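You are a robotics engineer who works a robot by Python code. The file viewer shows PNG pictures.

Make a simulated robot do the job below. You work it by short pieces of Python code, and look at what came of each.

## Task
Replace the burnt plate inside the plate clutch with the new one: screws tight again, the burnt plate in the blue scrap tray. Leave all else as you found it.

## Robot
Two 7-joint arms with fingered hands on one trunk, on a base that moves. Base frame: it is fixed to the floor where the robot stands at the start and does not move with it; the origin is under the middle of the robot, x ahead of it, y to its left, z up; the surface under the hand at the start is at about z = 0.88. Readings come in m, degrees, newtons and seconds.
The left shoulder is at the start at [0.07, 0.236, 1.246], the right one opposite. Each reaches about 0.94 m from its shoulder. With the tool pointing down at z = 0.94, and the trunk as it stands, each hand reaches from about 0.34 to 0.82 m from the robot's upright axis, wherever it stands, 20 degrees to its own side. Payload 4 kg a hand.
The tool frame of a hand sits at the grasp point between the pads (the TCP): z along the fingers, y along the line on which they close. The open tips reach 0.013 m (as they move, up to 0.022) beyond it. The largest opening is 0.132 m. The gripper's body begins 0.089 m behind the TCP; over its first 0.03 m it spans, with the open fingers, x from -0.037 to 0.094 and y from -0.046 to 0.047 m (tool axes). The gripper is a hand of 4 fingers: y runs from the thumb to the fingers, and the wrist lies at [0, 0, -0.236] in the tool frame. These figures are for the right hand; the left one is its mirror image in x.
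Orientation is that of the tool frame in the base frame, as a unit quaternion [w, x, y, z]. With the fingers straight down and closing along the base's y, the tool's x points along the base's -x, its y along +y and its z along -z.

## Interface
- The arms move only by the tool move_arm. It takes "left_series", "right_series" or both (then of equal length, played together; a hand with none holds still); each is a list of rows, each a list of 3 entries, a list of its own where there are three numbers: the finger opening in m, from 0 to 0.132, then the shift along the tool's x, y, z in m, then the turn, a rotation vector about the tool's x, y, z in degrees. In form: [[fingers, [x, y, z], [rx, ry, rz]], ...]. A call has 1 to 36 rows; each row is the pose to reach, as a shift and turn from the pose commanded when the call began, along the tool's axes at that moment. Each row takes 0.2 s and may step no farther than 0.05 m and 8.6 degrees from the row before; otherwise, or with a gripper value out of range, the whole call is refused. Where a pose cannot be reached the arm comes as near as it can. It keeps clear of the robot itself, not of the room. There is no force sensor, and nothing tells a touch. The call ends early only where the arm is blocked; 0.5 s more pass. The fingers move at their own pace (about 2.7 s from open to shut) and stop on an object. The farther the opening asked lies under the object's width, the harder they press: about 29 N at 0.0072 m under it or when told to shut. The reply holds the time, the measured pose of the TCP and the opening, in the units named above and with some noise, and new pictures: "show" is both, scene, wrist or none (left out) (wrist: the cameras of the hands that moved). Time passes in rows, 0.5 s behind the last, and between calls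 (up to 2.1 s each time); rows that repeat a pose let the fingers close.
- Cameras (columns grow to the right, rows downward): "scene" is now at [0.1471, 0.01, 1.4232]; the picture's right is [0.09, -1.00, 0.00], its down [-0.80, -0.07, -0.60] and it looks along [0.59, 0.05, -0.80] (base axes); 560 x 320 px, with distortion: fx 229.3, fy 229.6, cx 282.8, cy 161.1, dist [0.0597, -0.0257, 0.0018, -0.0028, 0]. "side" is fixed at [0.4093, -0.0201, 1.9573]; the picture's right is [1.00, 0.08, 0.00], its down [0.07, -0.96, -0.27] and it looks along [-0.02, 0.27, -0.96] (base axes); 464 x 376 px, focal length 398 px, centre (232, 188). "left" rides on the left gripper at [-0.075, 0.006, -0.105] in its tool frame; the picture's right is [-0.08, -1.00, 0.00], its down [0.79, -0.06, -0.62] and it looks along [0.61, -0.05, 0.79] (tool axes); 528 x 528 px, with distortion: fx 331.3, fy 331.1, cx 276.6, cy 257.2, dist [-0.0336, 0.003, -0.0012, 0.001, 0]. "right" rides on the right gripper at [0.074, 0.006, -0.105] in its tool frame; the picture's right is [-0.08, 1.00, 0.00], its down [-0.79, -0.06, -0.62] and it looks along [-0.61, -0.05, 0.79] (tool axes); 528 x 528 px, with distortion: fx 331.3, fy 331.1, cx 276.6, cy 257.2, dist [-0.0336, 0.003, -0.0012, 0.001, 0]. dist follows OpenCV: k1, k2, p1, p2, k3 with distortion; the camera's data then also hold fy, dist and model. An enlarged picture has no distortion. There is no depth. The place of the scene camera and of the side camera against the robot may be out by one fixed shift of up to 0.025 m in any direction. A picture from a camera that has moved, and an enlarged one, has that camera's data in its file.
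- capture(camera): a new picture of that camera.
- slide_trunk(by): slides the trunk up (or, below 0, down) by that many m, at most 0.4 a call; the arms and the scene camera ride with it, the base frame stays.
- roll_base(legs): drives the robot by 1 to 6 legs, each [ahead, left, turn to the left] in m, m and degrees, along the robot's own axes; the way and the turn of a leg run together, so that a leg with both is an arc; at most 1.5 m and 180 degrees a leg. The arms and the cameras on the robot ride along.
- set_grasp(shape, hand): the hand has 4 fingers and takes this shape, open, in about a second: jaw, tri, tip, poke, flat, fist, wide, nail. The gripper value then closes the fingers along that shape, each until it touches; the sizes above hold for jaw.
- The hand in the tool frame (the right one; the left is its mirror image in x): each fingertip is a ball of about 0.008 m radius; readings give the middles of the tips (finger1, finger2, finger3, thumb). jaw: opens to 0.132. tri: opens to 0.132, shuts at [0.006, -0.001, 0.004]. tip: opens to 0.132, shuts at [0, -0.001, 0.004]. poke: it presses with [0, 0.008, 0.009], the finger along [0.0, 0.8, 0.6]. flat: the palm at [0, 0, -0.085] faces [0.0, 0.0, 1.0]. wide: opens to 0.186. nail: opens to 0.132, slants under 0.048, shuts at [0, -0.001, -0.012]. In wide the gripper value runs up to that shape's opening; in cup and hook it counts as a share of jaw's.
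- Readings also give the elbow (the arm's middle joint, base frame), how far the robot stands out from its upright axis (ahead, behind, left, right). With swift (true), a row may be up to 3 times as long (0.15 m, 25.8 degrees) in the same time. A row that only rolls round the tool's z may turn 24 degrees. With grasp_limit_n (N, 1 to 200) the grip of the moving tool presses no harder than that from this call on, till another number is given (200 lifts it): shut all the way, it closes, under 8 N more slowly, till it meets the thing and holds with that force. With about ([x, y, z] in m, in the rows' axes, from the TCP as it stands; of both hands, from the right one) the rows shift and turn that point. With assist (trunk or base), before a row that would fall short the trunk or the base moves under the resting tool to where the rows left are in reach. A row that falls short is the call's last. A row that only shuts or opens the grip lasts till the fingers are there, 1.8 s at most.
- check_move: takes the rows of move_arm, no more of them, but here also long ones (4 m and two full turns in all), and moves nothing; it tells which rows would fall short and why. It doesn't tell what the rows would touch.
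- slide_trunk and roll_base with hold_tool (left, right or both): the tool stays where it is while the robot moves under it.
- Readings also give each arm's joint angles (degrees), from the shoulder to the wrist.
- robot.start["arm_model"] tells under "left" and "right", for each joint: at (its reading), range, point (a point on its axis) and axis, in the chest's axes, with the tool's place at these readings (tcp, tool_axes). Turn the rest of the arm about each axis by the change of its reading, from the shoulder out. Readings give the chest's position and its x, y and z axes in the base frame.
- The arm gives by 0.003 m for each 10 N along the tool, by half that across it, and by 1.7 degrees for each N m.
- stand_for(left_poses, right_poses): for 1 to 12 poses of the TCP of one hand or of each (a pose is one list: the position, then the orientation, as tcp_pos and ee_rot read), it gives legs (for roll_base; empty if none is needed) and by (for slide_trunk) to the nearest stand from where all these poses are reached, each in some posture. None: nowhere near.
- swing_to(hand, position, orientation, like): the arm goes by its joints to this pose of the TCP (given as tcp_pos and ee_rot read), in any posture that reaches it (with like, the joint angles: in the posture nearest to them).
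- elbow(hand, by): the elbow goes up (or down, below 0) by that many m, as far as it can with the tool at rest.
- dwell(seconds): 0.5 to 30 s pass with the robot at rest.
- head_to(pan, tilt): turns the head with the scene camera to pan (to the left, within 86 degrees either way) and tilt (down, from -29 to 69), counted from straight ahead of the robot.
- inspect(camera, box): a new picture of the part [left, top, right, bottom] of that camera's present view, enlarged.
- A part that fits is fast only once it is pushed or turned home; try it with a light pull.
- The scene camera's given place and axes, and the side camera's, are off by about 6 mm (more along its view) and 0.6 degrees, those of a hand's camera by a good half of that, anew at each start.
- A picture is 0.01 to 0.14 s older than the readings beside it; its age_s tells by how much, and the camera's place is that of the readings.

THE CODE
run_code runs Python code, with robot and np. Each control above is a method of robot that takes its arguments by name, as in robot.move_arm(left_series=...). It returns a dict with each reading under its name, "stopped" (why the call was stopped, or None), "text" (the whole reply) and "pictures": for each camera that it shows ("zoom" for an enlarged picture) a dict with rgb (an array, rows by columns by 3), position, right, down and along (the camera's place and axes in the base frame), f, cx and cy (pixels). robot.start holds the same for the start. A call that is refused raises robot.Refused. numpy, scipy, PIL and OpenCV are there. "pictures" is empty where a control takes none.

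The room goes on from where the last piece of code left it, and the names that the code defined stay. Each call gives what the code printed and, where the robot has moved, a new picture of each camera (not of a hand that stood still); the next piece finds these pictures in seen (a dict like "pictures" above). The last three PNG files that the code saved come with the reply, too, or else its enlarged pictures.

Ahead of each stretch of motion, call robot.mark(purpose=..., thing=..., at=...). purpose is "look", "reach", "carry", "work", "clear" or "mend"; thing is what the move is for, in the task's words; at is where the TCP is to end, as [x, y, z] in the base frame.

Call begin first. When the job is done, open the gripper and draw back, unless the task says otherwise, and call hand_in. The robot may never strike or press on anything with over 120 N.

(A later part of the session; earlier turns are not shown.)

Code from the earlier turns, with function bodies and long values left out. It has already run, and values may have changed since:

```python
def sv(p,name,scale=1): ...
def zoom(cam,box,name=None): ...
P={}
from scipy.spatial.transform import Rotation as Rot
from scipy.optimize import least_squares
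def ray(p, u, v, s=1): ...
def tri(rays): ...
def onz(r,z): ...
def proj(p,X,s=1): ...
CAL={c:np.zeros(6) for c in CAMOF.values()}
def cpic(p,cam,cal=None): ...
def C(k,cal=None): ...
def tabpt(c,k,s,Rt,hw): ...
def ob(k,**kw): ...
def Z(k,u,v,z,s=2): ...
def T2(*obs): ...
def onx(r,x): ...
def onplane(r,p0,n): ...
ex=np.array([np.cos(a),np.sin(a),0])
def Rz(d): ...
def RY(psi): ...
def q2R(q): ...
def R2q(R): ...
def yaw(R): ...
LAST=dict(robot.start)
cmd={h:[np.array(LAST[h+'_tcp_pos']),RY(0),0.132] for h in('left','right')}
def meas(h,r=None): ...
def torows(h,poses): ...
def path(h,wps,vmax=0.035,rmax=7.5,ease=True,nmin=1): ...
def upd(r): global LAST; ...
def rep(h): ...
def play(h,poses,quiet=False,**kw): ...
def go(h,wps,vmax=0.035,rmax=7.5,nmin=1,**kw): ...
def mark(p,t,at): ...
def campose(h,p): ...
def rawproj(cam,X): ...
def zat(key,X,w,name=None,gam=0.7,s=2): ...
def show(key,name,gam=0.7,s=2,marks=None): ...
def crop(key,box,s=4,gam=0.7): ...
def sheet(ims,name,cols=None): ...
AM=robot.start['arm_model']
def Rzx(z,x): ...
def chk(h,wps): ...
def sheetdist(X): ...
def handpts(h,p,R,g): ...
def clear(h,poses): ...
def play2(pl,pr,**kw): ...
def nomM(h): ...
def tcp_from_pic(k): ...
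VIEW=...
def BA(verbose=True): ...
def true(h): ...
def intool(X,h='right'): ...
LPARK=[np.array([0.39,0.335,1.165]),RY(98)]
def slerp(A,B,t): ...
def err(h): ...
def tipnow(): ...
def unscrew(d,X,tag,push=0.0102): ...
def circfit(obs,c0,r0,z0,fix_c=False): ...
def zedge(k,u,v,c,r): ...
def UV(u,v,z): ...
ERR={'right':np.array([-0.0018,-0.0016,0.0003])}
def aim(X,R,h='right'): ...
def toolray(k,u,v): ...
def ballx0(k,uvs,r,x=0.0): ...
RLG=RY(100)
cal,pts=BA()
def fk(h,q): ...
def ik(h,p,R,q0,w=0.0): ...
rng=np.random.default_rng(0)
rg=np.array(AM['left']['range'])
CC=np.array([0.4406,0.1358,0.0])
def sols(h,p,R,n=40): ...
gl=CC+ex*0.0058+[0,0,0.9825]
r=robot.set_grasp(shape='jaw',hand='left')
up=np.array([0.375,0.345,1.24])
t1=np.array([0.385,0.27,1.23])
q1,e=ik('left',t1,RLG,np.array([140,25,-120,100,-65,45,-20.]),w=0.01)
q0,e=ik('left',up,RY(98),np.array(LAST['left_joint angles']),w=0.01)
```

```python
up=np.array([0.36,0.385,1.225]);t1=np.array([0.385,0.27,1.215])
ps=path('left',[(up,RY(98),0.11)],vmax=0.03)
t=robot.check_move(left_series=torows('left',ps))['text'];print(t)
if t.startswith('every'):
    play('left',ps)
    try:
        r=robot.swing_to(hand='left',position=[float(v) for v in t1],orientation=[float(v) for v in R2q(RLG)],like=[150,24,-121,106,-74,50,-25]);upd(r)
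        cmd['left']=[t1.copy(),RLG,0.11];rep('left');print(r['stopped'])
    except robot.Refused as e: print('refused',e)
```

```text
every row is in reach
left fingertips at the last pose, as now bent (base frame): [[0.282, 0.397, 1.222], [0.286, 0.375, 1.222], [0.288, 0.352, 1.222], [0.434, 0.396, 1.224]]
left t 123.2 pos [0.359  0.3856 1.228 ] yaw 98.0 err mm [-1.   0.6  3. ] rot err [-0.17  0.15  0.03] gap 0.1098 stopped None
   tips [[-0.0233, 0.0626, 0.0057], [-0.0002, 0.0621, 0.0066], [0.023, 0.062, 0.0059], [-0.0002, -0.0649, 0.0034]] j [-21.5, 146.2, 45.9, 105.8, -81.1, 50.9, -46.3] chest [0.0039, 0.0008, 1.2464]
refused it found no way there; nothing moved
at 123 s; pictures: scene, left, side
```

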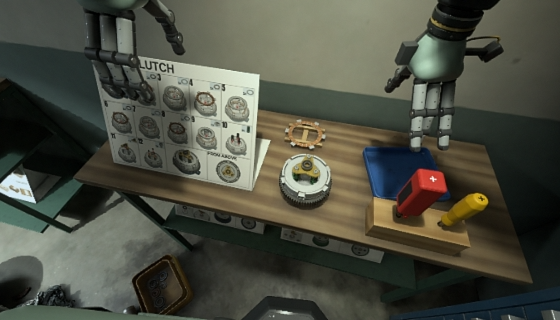

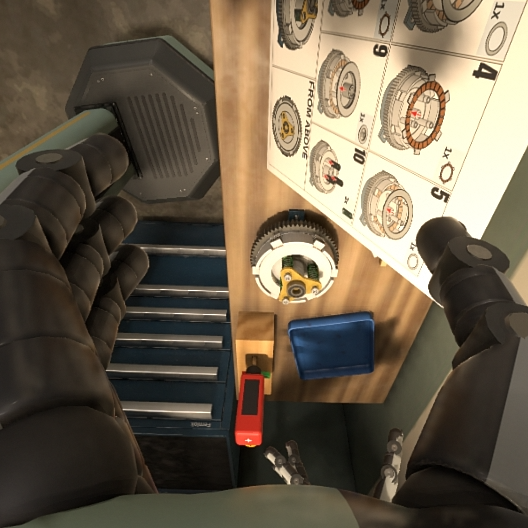

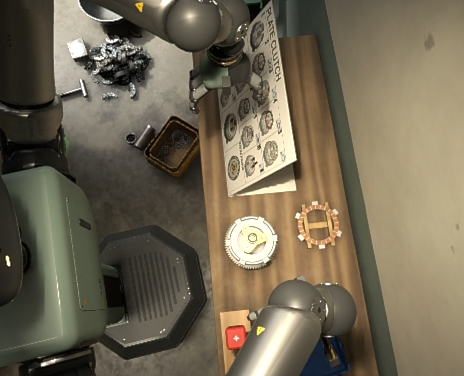

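```python
q0=np.array(LAST['left_joint angles']);p0_=fk('left',q0)[0]
def evalsw(q1):
    p1=fk('left',q1)[0];dev=0;sink=0;cl=9
    for t in np.linspace(0,1,15):
        p,R,J=fk('left',q0+(q1-q0)*t);u=p1-p0_;s=np.clip((p-p0_)@u/(u@u+1e-9),0,1)
        dev=max(dev,np.linalg.norm(p-p0_-s*u));sink=max(sink,min(p0_[2],p1[2])-p[2]);cl=min(cl,clear('left',[(p,R,0.11)]))
    return round(dev,3),round(sink,3),round(cl,3)
cands=[]
for tp in([0.385,0.27,1.215],[0.36,0.33,1.2],[0.34,0.38,1.2],[0.36,0.27,1.12],[0.33,0.33,1.12],[0.40,0.2,1.12],[0.41,0.18,1.06],[0.32,0.42,1.2]):
    for g0 in([150,24,-121,106,-74,50,-25],[120,35,-100,110,-83,30,-25]):
        q1,e=ik('left',np.array(tp),RLG,np.array(g0,float),w=0.01)
        if e<1: print(tp,np.round(q1),evalsw(q1));cands.append((tp,q1))
```

```text
[0.385, 0.27, 1.215] [ 151.   25. -121.  107.  -75.   51.  -24.] (np.float64(0.177), np.float64(0.03), np.float64(0.077))
[0.385, 0.27, 1.215] [ 145.   28. -112.  106.  -84.   47.  -27.] (np.float64(0.183), np.float64(0.036), np.float64(0.075))
[0.36, 0.33, 1.2] [ 153.   34. -126.  112.  -76.   48.  -31.] (np.float64(0.187), np.float64(0.033), np.float64(0.079))
[0.36, 0.33, 1.2] [ 148.   36. -118.  111.  -84.   45.  -32.] (np.float64(0.192), np.float64(0.038), np.float64(0.078))
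[0.34, 0.38, 1.2] [ 157.   39. -132.  113.  -80.   47.  -39.] (np.float64(0.193), np.float64(0.046), np.float64(0.079))
[0.34, 0.38, 1.2] [ 154.   40. -127.  112.  -84.   45.  -40.] (np.float64(0.196), np.float64(0.047), np.float64(0.08))
[0.36, 0.27, 1.12] [ 143.   31. -120.  122.  -67.   38.  -12.] (np.float64(0.175), np.float64(0.003), np.float64(0.061))
[0.36, 0.27, 1.12] [ 129.   36. -102.  120.  -84.   33.  -15.] (np.float64(0.184), np.float64(0.003), np.float64(0.06))
[0.33, 0.33, 1.12] [ 148.   41. -126.  126.  -70.   37.  -21.] (np.float64(0.188), np.float64(0.008), np.float64(0.072))
[0.33, 0.33, 1.12] [ 135.   45. -110.  124.  -84.   33.  -23.] (np.float64(0.195), np.float64(0.007), np.float64(0.073))
[0.4, 0.2, 1.12] [ 138.   20. -115.  113.  -65.   39.   -6.] (np.float64(0.168), 0, np.float64(0.044))
[0.4, 0.2, 1.12] [125.  23. -98. 111. -84.  32. -11.] (np.float64(0.18), np.float64(0.0), np.float64(0.035))
[0.41, 0.18, 1.06] [ 131.   16. -116.  113.  -62.   31.   -2.] (np.float64(0.172), 0, np.float64(0.014))
[0.41, 0.18, 1.06] [117.  20. -99. 111. -81.  24.  -7.] (np.float64(0.187), 0, np.float64(0.004))
[0.32, 0.42, 1.2] [ 160.   43. -136.  112.  -84.   45.  -47.] (np.float64(0.16), np.float64(0.057), np.float64(0.08))
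[0.32, 0.42, 1.2] [ 160.   43. -136.  112.  -84.   45.  -47.] (np.float64(0.16), np.float64(0.057), np.float64(0.08))
at 123 s; pictures: none, as the robot has not moved
```

```python
done=False
for i in(6,7,8,2,1,3):
    tp,q1=cands[i]
    try:
        r=robot.swing_to(hand='left',position=tp,orientation=[float(v) for v in R2q(RLG)],like=[float(v) for v in q1]);upd(r)
        cmd['left']=[np.array(tp),RLG,0.11];rep('left');done=True;print('ok',i);break
    except robot.Refused as e: print(i,'refused',e)
```

```text
6 refused it found no way there; nothing moved
7 refused it found no way there; nothing moved
8 refused it found no way there; nothing moved
2 refused it found no way there; nothing moved
1 refused it found no way there; nothing moved
3 refused it found no way there; nothing moved
at 123 s; pictures: scene, side
```

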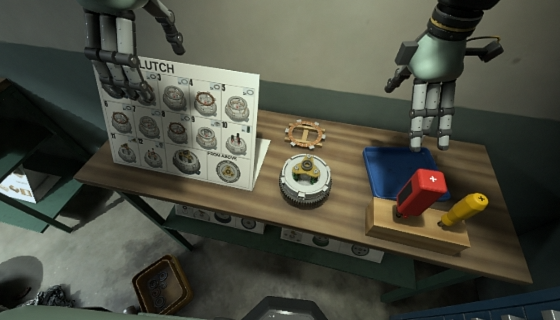

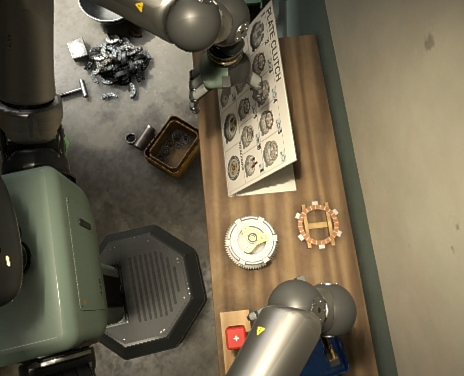

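```python
TR=np.array([0.695,-0.150,0.908])
zat('sc_u1',TR+[-0.015,0.005,0],60,'a.png',gam=0.6);zat('le_u1',TR+[-0.015,0.005,0],70,'b.png',gam=0.6)
r=robot.set_grasp(shape='jaw',hand='right');upd(r)
RG=RY(100);gl=CC+ex*0.00575+[0,0,0.9815]
mark('reach','lifter plate with its three screws',gl)
ERR['right']=np.array([-0.0015,-0.001,0.0003])
t=gl-ERR['right']
ps=path('right',[(t+[0.02,-0.03,0.075],RY(104),0.085),(t+[0,0,0.026],RG,0.074)],vmax=0.022)
r=play('right',ps+[ps[-1]]*2)
zat('ri_u2',CC+[0,0,0.985],300,'c.png',gam=0.6)
```

```text
right t 127.4 pos [0.4456 0.137  1.0093] yaw 100.0 err mm [-2.1626 -0.7985  2.1   ] rot err [ 0.07  0.09 -0.02] gap 0.0735 stopped None
   tips [[0.023, 0.0445, 0.0053], [0.0004, 0.0439, 0.0037], [-0.0231, 0.044, 0.0047], [0.0003, -0.0467, 0.0039]] j [125.4, 8.8, -119.1, 107.3, -57.6, 26.7, 15.3] chest [0.0036, 0.0028, 1.2464]
at 127 s; pictures: scene, right, side, a.png, b.png, c.png
```

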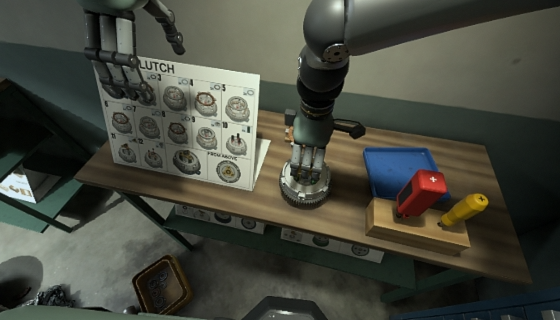

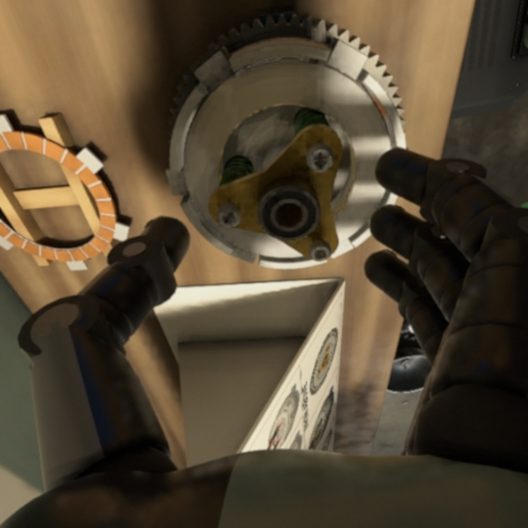

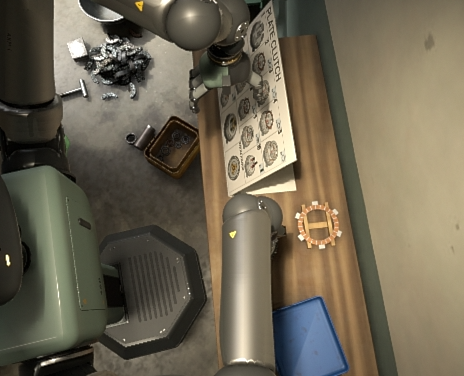

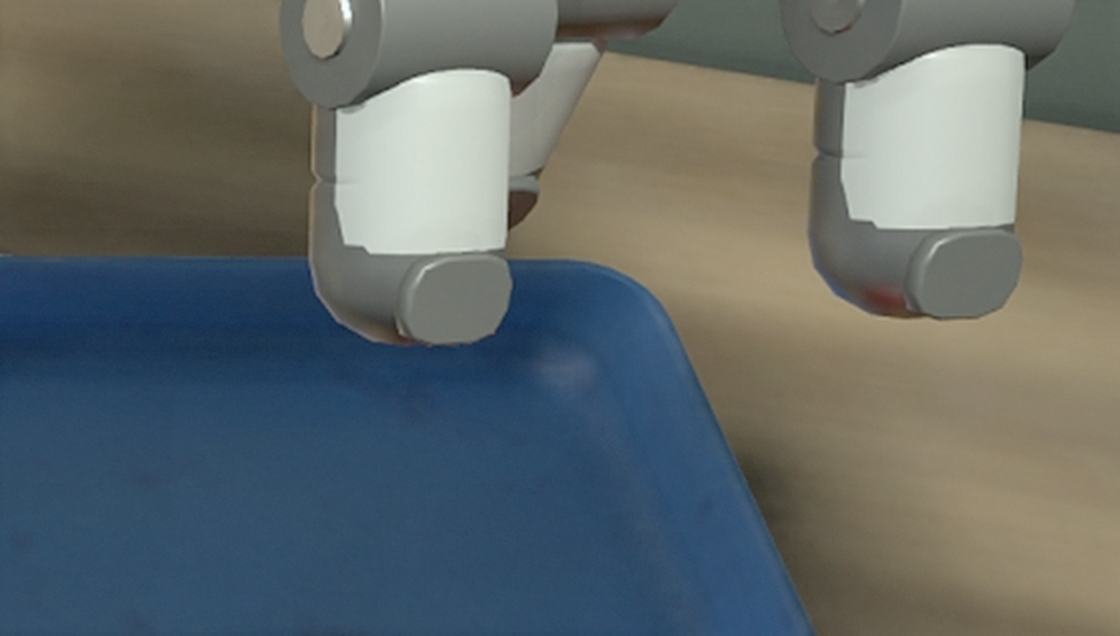

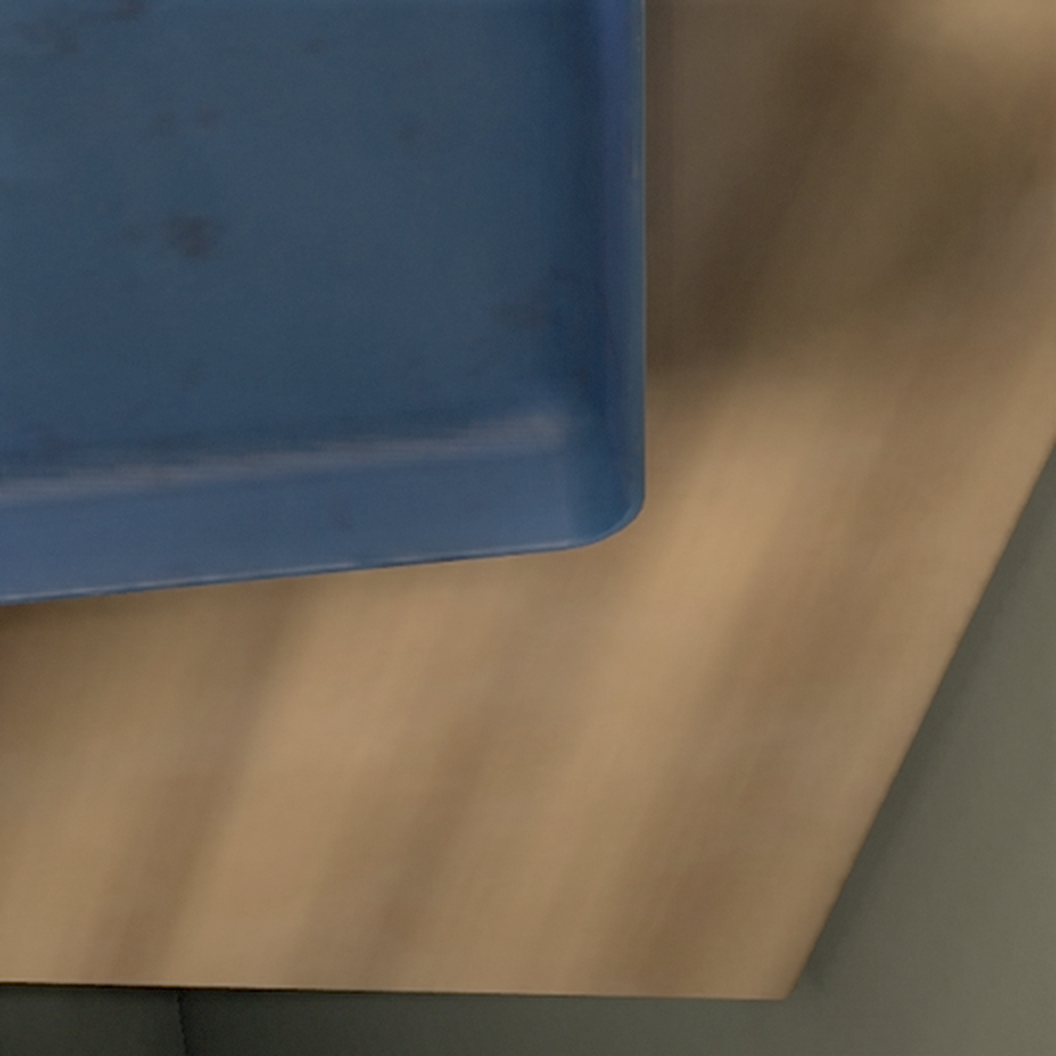

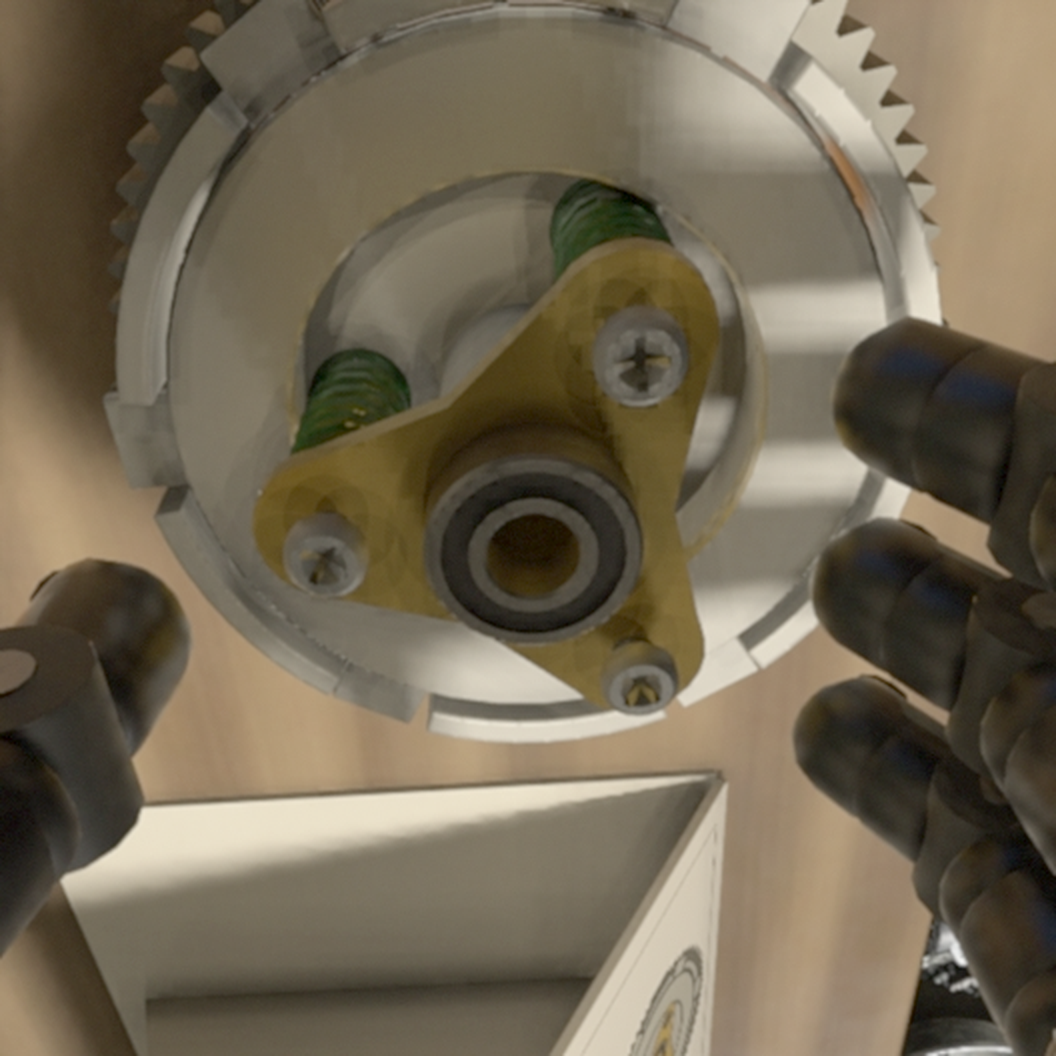

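```python
def locate(k,corr,show_=True):
    """corr: list of (X world, u, v). Returns the true TCP pose (pos,R) of that picture's hand, from the landmarks."""
    p0,R0_=tcp_from_pic(k);q=C(k)
    def mv(x):
        Q=Rz(x[3]);r=dict(q);r['position']=p0+x[:3]+Q@(q['position']-p0)
        for a in('right','down','along'): r[a]=Q@q[a]
        return r
    def f(x):
        r=mv(x);return np.concatenate([proj(r,X,2)-[u,v] for X,u,v in corr]+[x[:3]/0.003,[x[3]/0.5]])
    s=least_squares(f,np.zeros(4),x_scale=[.001,.001,.001,.1])
    if show_: print('locate: shift mm',s.x[:3]*1000,'yaw',round(s.x[3],2),'res',np.round(s.fun[:-4],1))
    return p0+s.x[:3],Rz(s.x[3])@R0_
SCW=[CC+0.0269*np.array([np.cos(a),np.sin(a),0]) for a in np.radians([10.1,130.1,250.1])]
pt,Rt=locate('ri_u2',[(SCW[0]+[0,0,0.9887],324,564),(SCW[2]+[0,0,0.9887],641,362),(SCW[1]+[0,0,0.9887],641,692),(CC+[0,0,0.9893],532,553),(pts['T0m'],104,393),(pts['T0p'],130,486),(pts['T1p'],412,722)])
print('tcp',pt,'err',(pt-cmd['right'][0])*1000,'yaw',yaw(Rt),'bearing in tool',Rt.T@(CC+[0,0,0.9893]-pt))
print('tips',ballx0('ri_u2',[(813,585),(825,550),(860,524),(825,620)],0.0081),ballx0('ri_u2',[(190,635),(178,592),(140,565),(180,675)],0.0096))
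zat('le_u3',CC+[0,0,0.99],130,'a.png')
# tray corner
for z in(0.903,0.906,0.909):
    print(z,[Z('sc_u1',*a,z)[:2] for a in[(100,256),(580,261),(690,360),(810,625)]],[Z('le_u1',*a,z)[:2] for a in[(645,10),(645,490),(560,548),(10,602)]])
```

```text
locate: shift mm [ 0.7014 -0.2923 -0.1785] yaw -0.17 res [-0.5 -0.8  1.4  1.1 -0.4 -2.7  2.7 -1.2 -1.3  3.8 -0.3  0.2 -3.2 -0. ]
tcp [0.4451 0.1358 1.0079] err [-2.6871 -1.9613  0.6971] yaw 100.01881474732939 bearing in tool [-0.0007  0.0044  0.0186]
tips [0.0445 0.0046] [-0.0464  0.0041]
0.903 [array([ 0.6687, -0.0772]), array([ 0.6987, -0.1484]), array([ 0.6841, -0.1659]), array([ 0.6368, -0.1857])] [array([ 0.6528, -0.033 ]), array([ 0.6982, -0.1395]), array([ 0.6916, -0.1569]), array([ 0.6144, -0.1897])]
0.906 [array([ 0.6656, -0.0764]), array([ 0.6955, -0.1472]), array([ 0.681 , -0.1647]), array([ 0.6339, -0.1844])] [array([ 0.6506, -0.0295]), array([ 0.6956, -0.1354]), array([ 0.6892, -0.1526]), array([ 0.6125, -0.1852])]
0.909 [array([ 0.6626, -0.0756]), array([ 0.6923, -0.1461]), array([ 0.6779, -0.1634]), array([ 0.6311, -0.183 ])] [array([ 0.6484, -0.0261]), array([ 0.6931, -0.1312]), array([ 0.6867, -0.1483]), array([ 0.6106, -0.1807])]
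at 127 s; pictures: a.png
```

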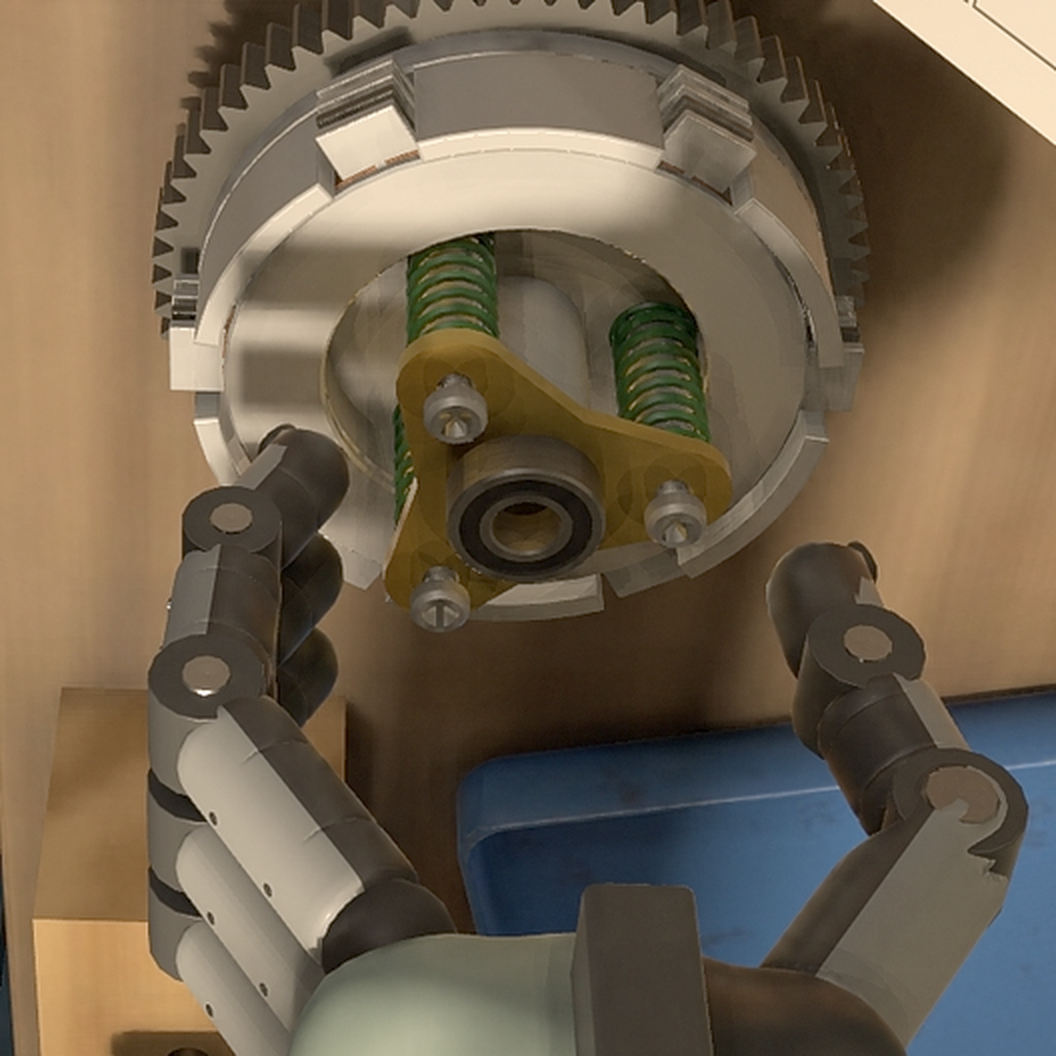

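```python
print(cmd['right'], list(P.keys())[-8:])
r=robot.capture(camera='right'); print(r.keys()); print(r['text'][:1500])
```

```text
[array([0.4478, 0.1378, 1.0072]), array([[ 0.1736, -0.9848,  0.    ],
       [-0.9848, -0.1736,  0.    ],
       [ 0.    ,  0.    , -1.    ]]), 0.074] ['sc_s3', 'sc_t1', 'ri_t1', 'le_t1', 'sc_u1', 'le_u1', 'ri_u2', 'le_u3']
dict_keys(['stopped', 'text', 'taken', 'pictures'])
taken
at 127 s; pictures: none, as the robot has not moved
```

```python
zat('ri_v1',np.array([0.4406,0.1358,0.985]),330,'a.png')
zat('sc_v1',np.array([0.55,0.0,0.9]),300,'b.png')
zat('le_v1',np.array([0.52,0.03,0.93]),400,'c.png')
```

```text
at 127 s; pictures: a.png, b.png, c.png
```

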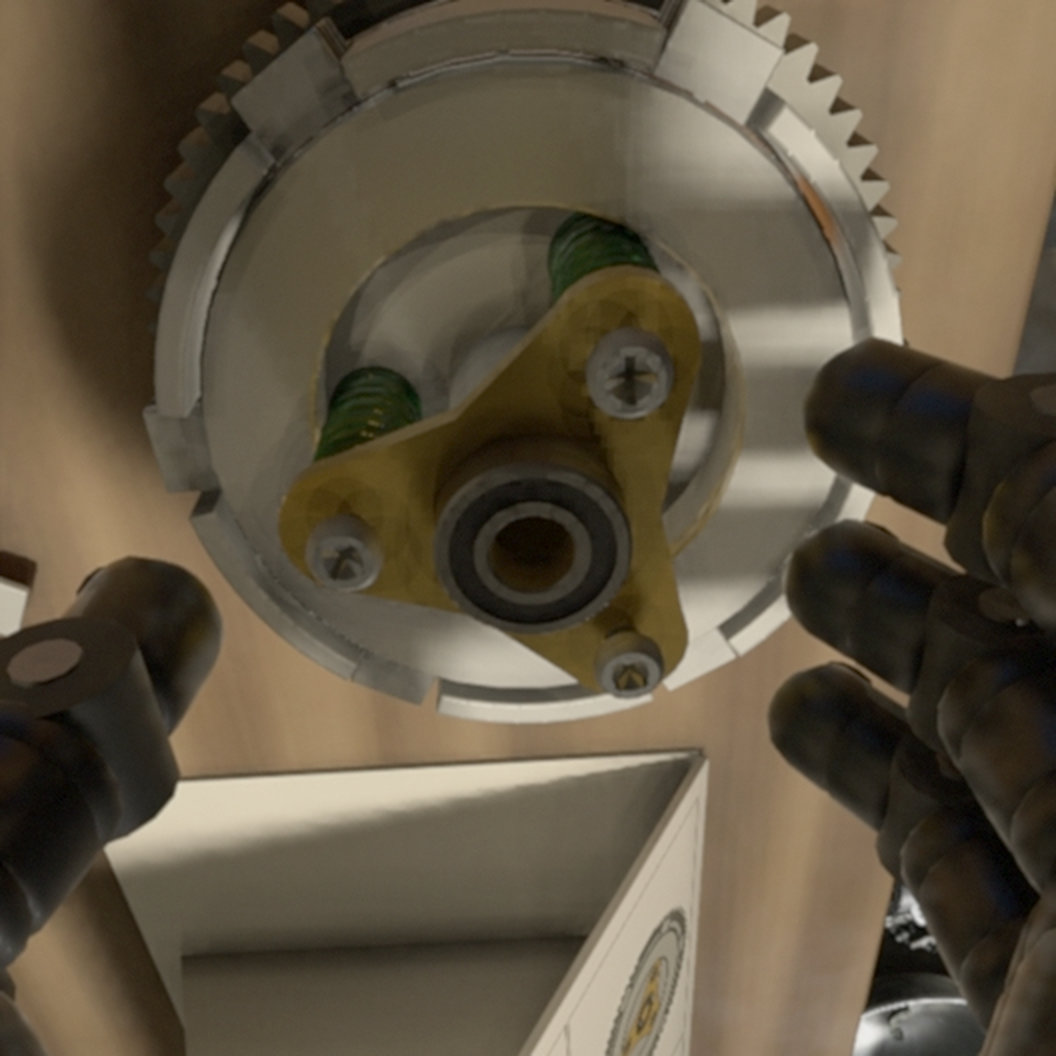

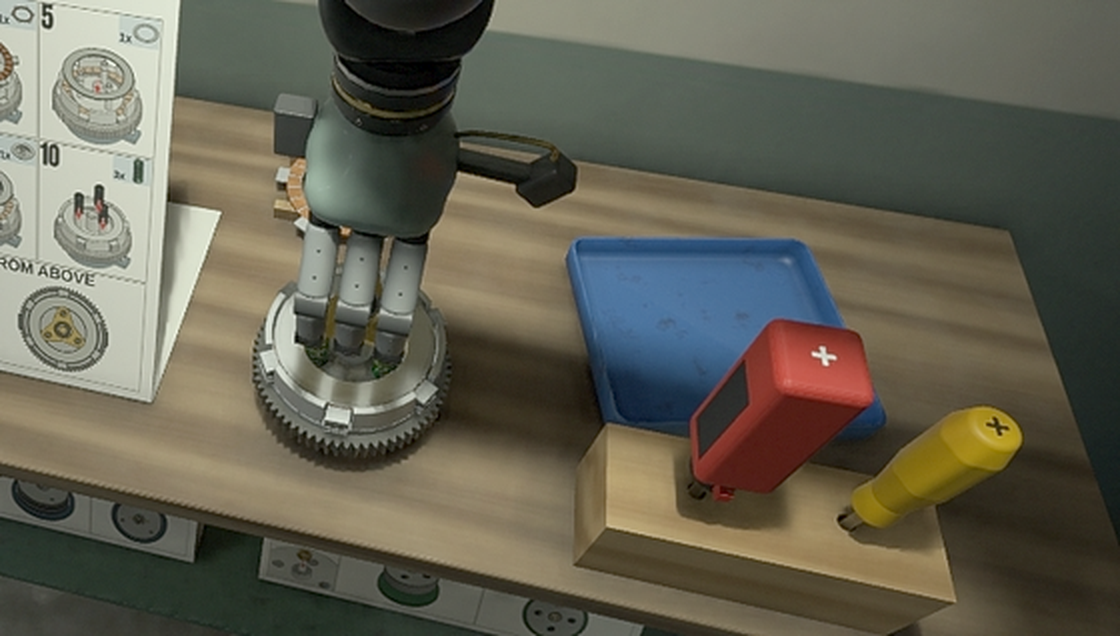

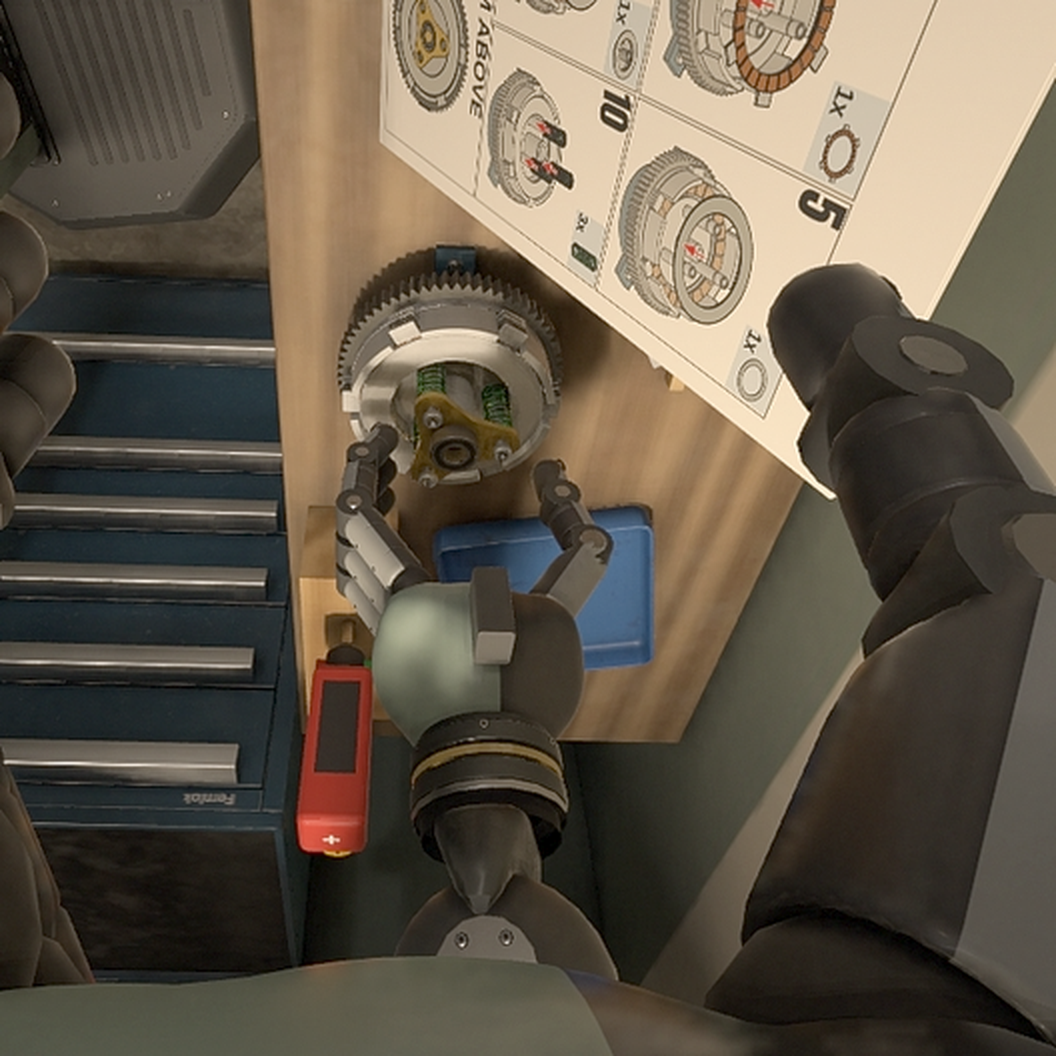

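```python
tgt=cmd['right'][0]+RG@np.array([-0.0007,-0.0014,0])+np.array([0,0,-0.0264])
print(tgt)
mark('reach','lifter plate with its three screws',tgt)
go('right',[(tgt,RG,0.074)],vmax=0.012,nmin=3)
zat('ri_v2',np.array([0.4406,0.1358,0.98]),330,'a.png')
zat('le_v2',np.array([0.4406,0.1358,0.98]),130,'b.png')
zat('sc_v2',np.array([0.4406,0.1358,0.98]),100,'c.png')
print(LAST['right'] if 'right' in LAST else LAST.keys())
```

```text
[0.449  0.1387 0.9808]
right t 128.5 pos [0.4471 0.1376 0.9811] yaw 100.0 err mm [-1.9198 -1.1309  0.3   ] rot err [ 0.07  0.09 -0.02] gap 0.0738 stopped None
   tips [[0.023, 0.0445, 0.0053], [0.0004, 0.0439, 0.0037], [-0.0233, 0.0449, 0.0048], [0.0003, -0.0467, 0.0039]] j [122.3, 8.0, -120.5, 106.8, -56.6, 23.6, 15.2] chest [0.0036, 0.0027, 1.2464]
dict_keys(['stopped', 'text', 'time_s', 'left_tcp_pos', 'left_ee_rot', 'left_finger_gap', 'left_shape', 'left_fingertips', 'left_joint angles', 'left_elbow', 'right_tcp_pos', 'right_ee_rot', 'right_finger_gap', 'right_shape', 'right_fingertips', 'right_joint angles', 'right_elbow', "right joints allow a turn about the tool's z of", 'trunk travel left (down, up)', 'robot x, y, heading', 'stands out', 'chest position', 'chest axes', 'head pan, tilt', 'pictures'])
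at 129 s; pictures: scene, right, side, a.png, b.png, c.png
```

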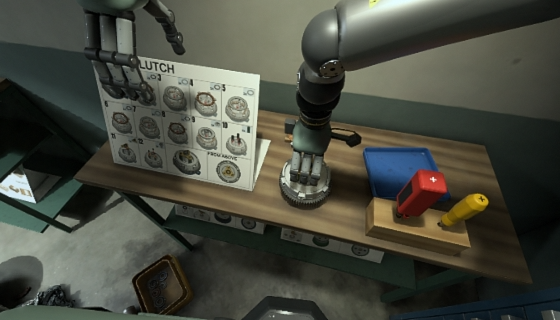

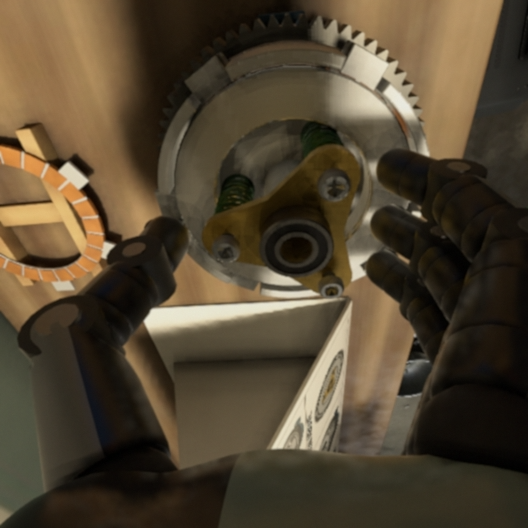

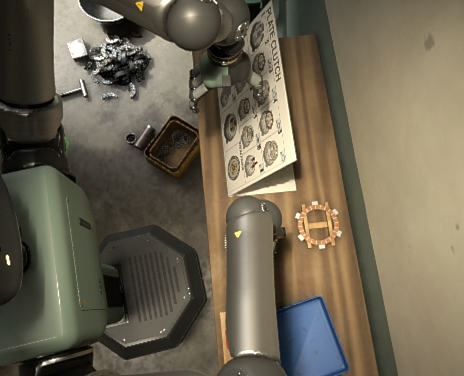

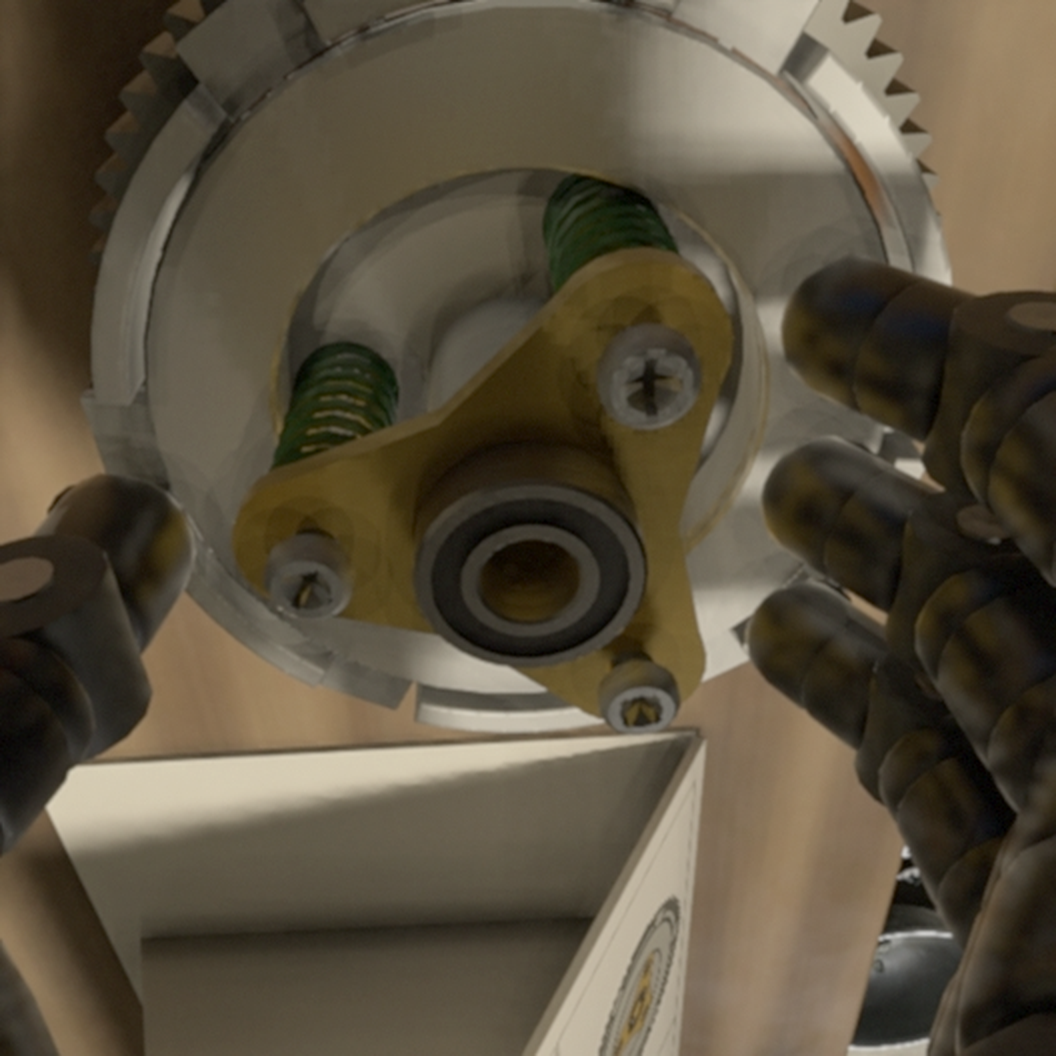

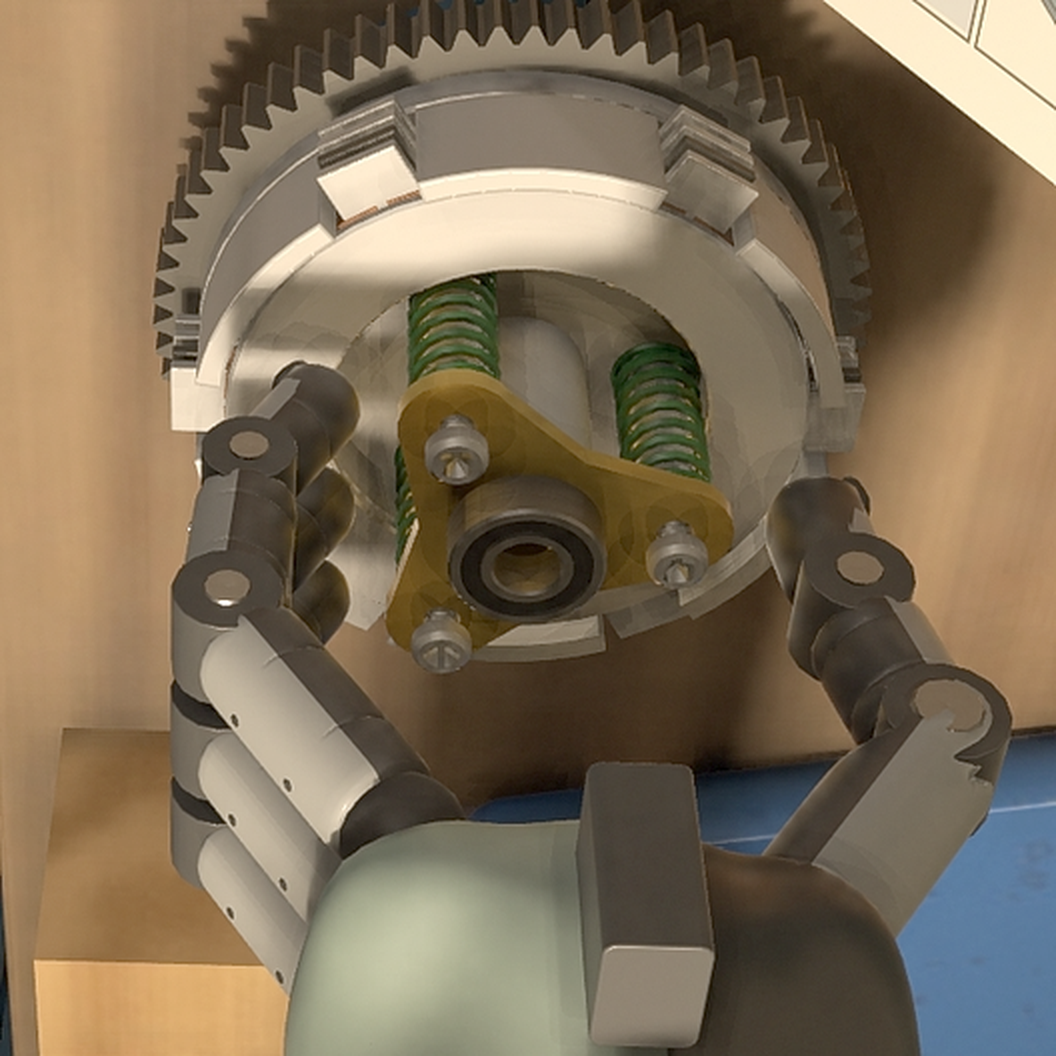

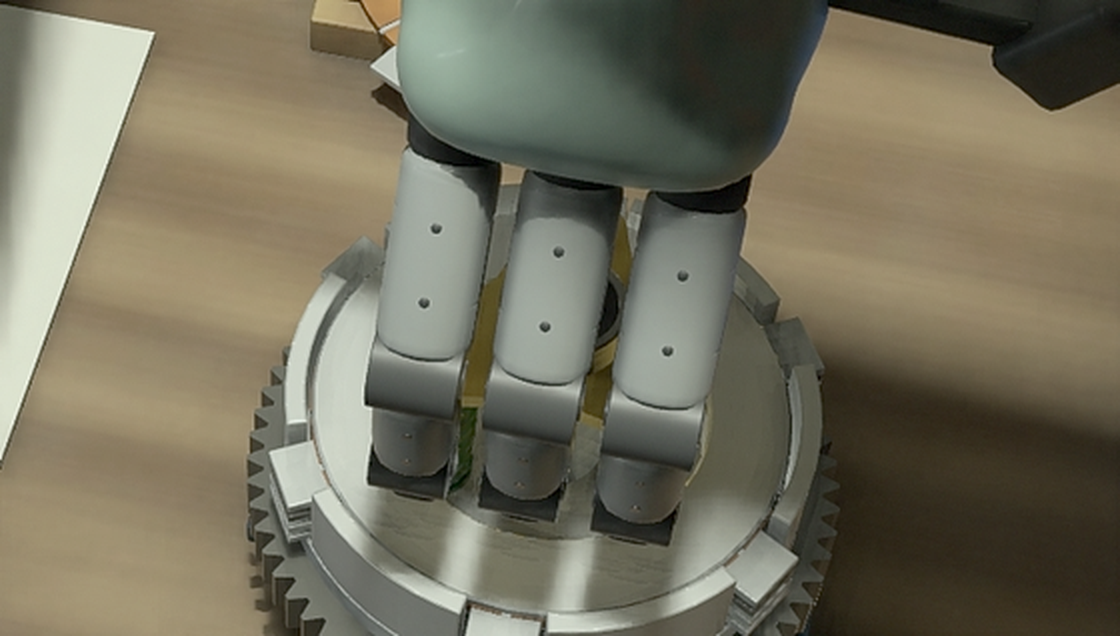

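```python
print(SCW)
p,R=locate('ri_v2',[(np.array([*CC[:2],0.9893]),529,573),(np.array([*SCW[0][:2],0.9887]),309,590),(np.array([*SCW[2][:2],0.9887]),648,390),(np.array([*SCW[1][:2],0.9887]),642,711)])
print(p, R.T@(np.array([*CC[:2],0.9773])-p))
```

```text
[array([0.4671, 0.1405, 0.    ]), array([0.4233, 0.1564, 0.    ]), array([0.4314, 0.1105, 0.    ])]
locate: shift mm [ 0.2905 -1.7664  1.6554] yaw -0.41 res [ 2.   4.5 -0.5 -0.5  0.2 -1.7 -1.8 -2.4]
[0.447  0.136  0.9825] [-0.0009  0.0064  0.0052]
at 129 s; pictures: none, as the robot has not moved
```

```python
c=cmd['right'][0]
play('right',[(c,RG,0.066),(c,RG,0.060),(c,RG,0.054),(c,RG,0.054)],grasp_limit_n=10)
zat('ri_v3',np.array([0.4406,0.1358,0.98]),330,'a.png')
zat('le_v3',np.array([0.4406,0.1358,0.98]),130,'b.png')
```

```text
right t 130.6 pos [0.4471 0.1376 0.9814] yaw 100.0 err mm [-1.9198 -1.1309  0.6   ] rot err [ 0.07  0.09 -0.02] gap 0.0509 stopped None
   tips [[0.0225, 0.0334, 0.0054], [0.0006, 0.0325, 0.0048], [-0.0229, 0.0355, 0.0046], [0.0006, -0.0335, 0.0031]] j [122.3, 8.0, -120.4, 106.8, -56.6, 23.5, 15.3] chest [0.0036, 0.0027, 1.2464]
at 131 s; pictures: scene, right, side, a.png, b.png
```

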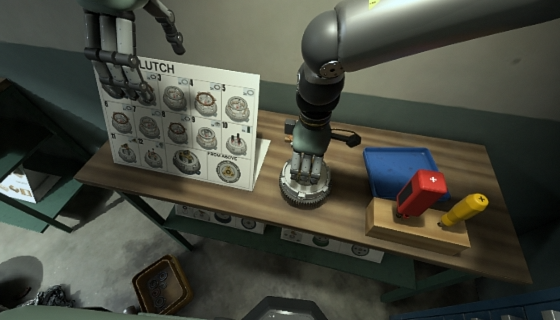

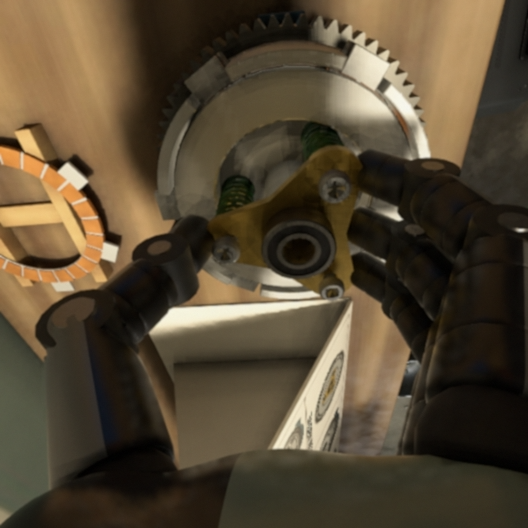

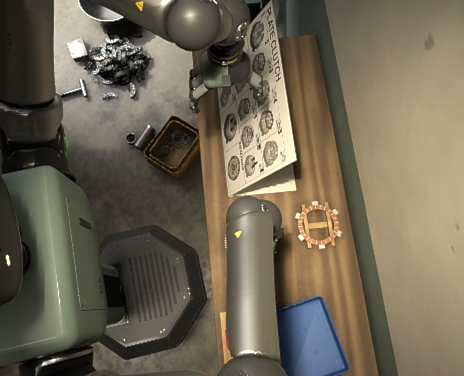

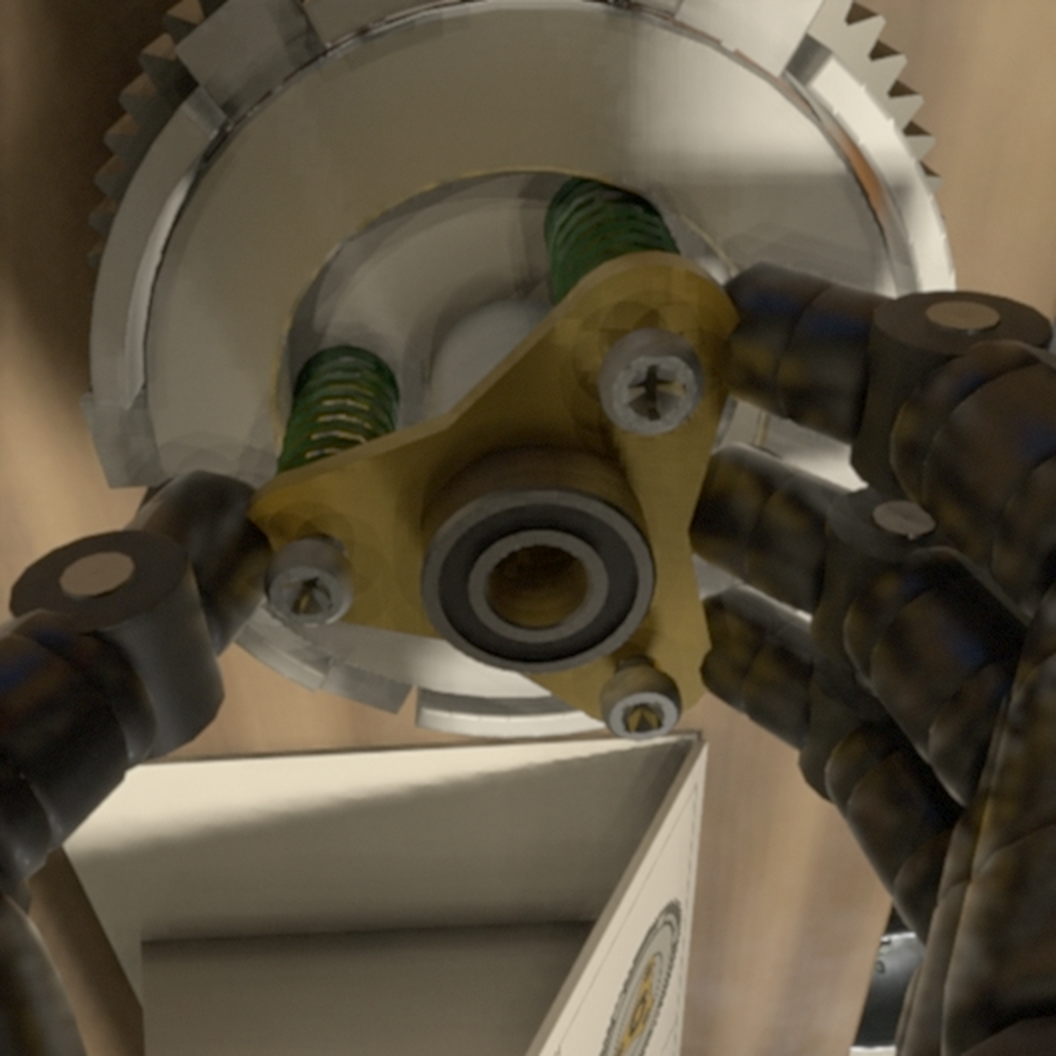

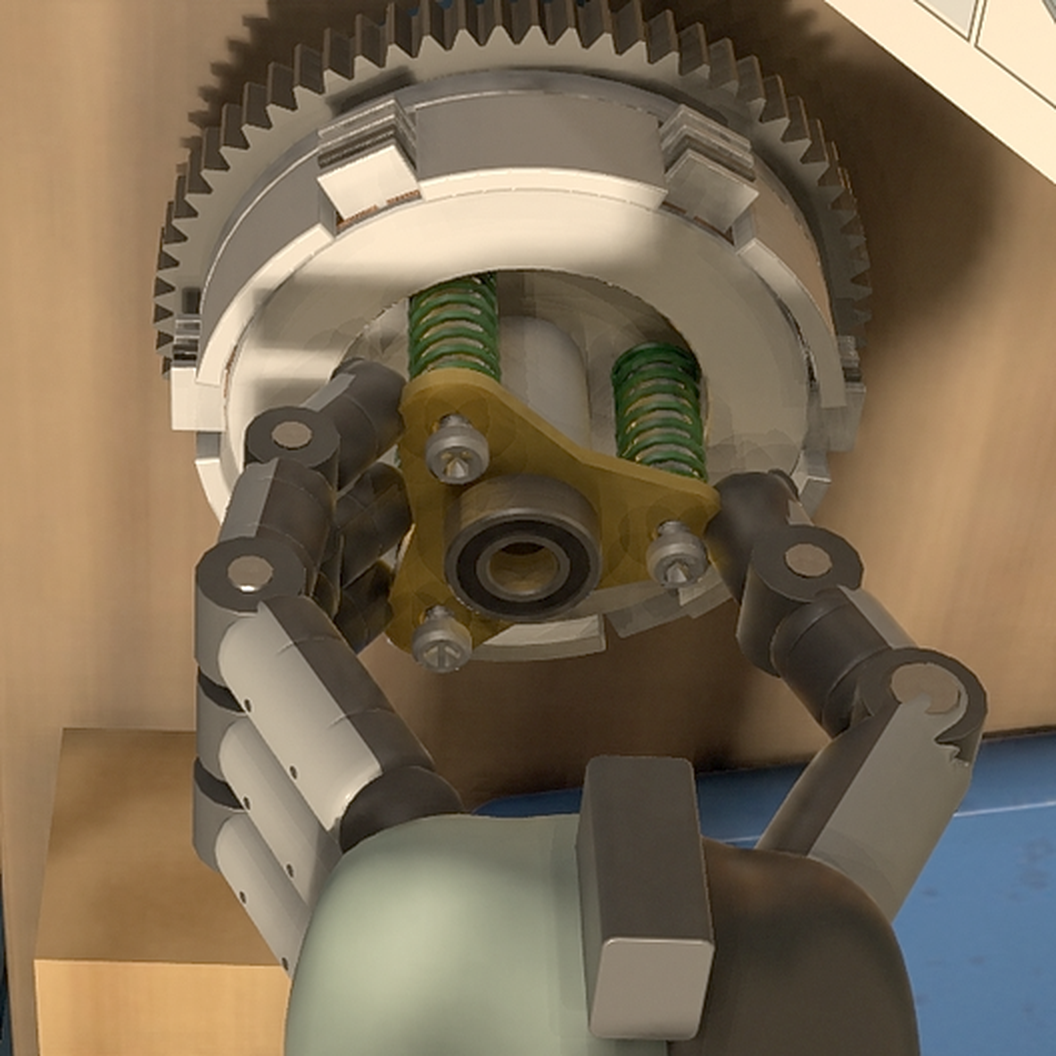

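```python
r=robot.dwell(seconds=0.5);upd(r);rep('right')
zat('ri_v4',np.array([0.4406,0.1358,0.98]),250,'a.png')
zat('le_v4',np.array([0.4406,0.1358,0.98]),90,'b.png')
```

```text
right t 131.1 pos [0.447  0.1376 0.9814] yaw 100.0 err mm [-2.0198 -1.1309  0.6   ] rot err [ 0.07  0.09 -0.02] gap 0.0509 stopped None
   tips [[0.0228, 0.0349, 0.0046], [0.0002, 0.0335, 0.006], [-0.0229, 0.0355, 0.0046], [-0.0002, -0.0335, 0.0041]] j [122.3, 8.0, -120.4, 106.8, -56.6, 23.5, 15.3] chest [0.0035, 0.0027, 1.2464]
at 131 s; pictures: scene, side, a.png, b.png
```

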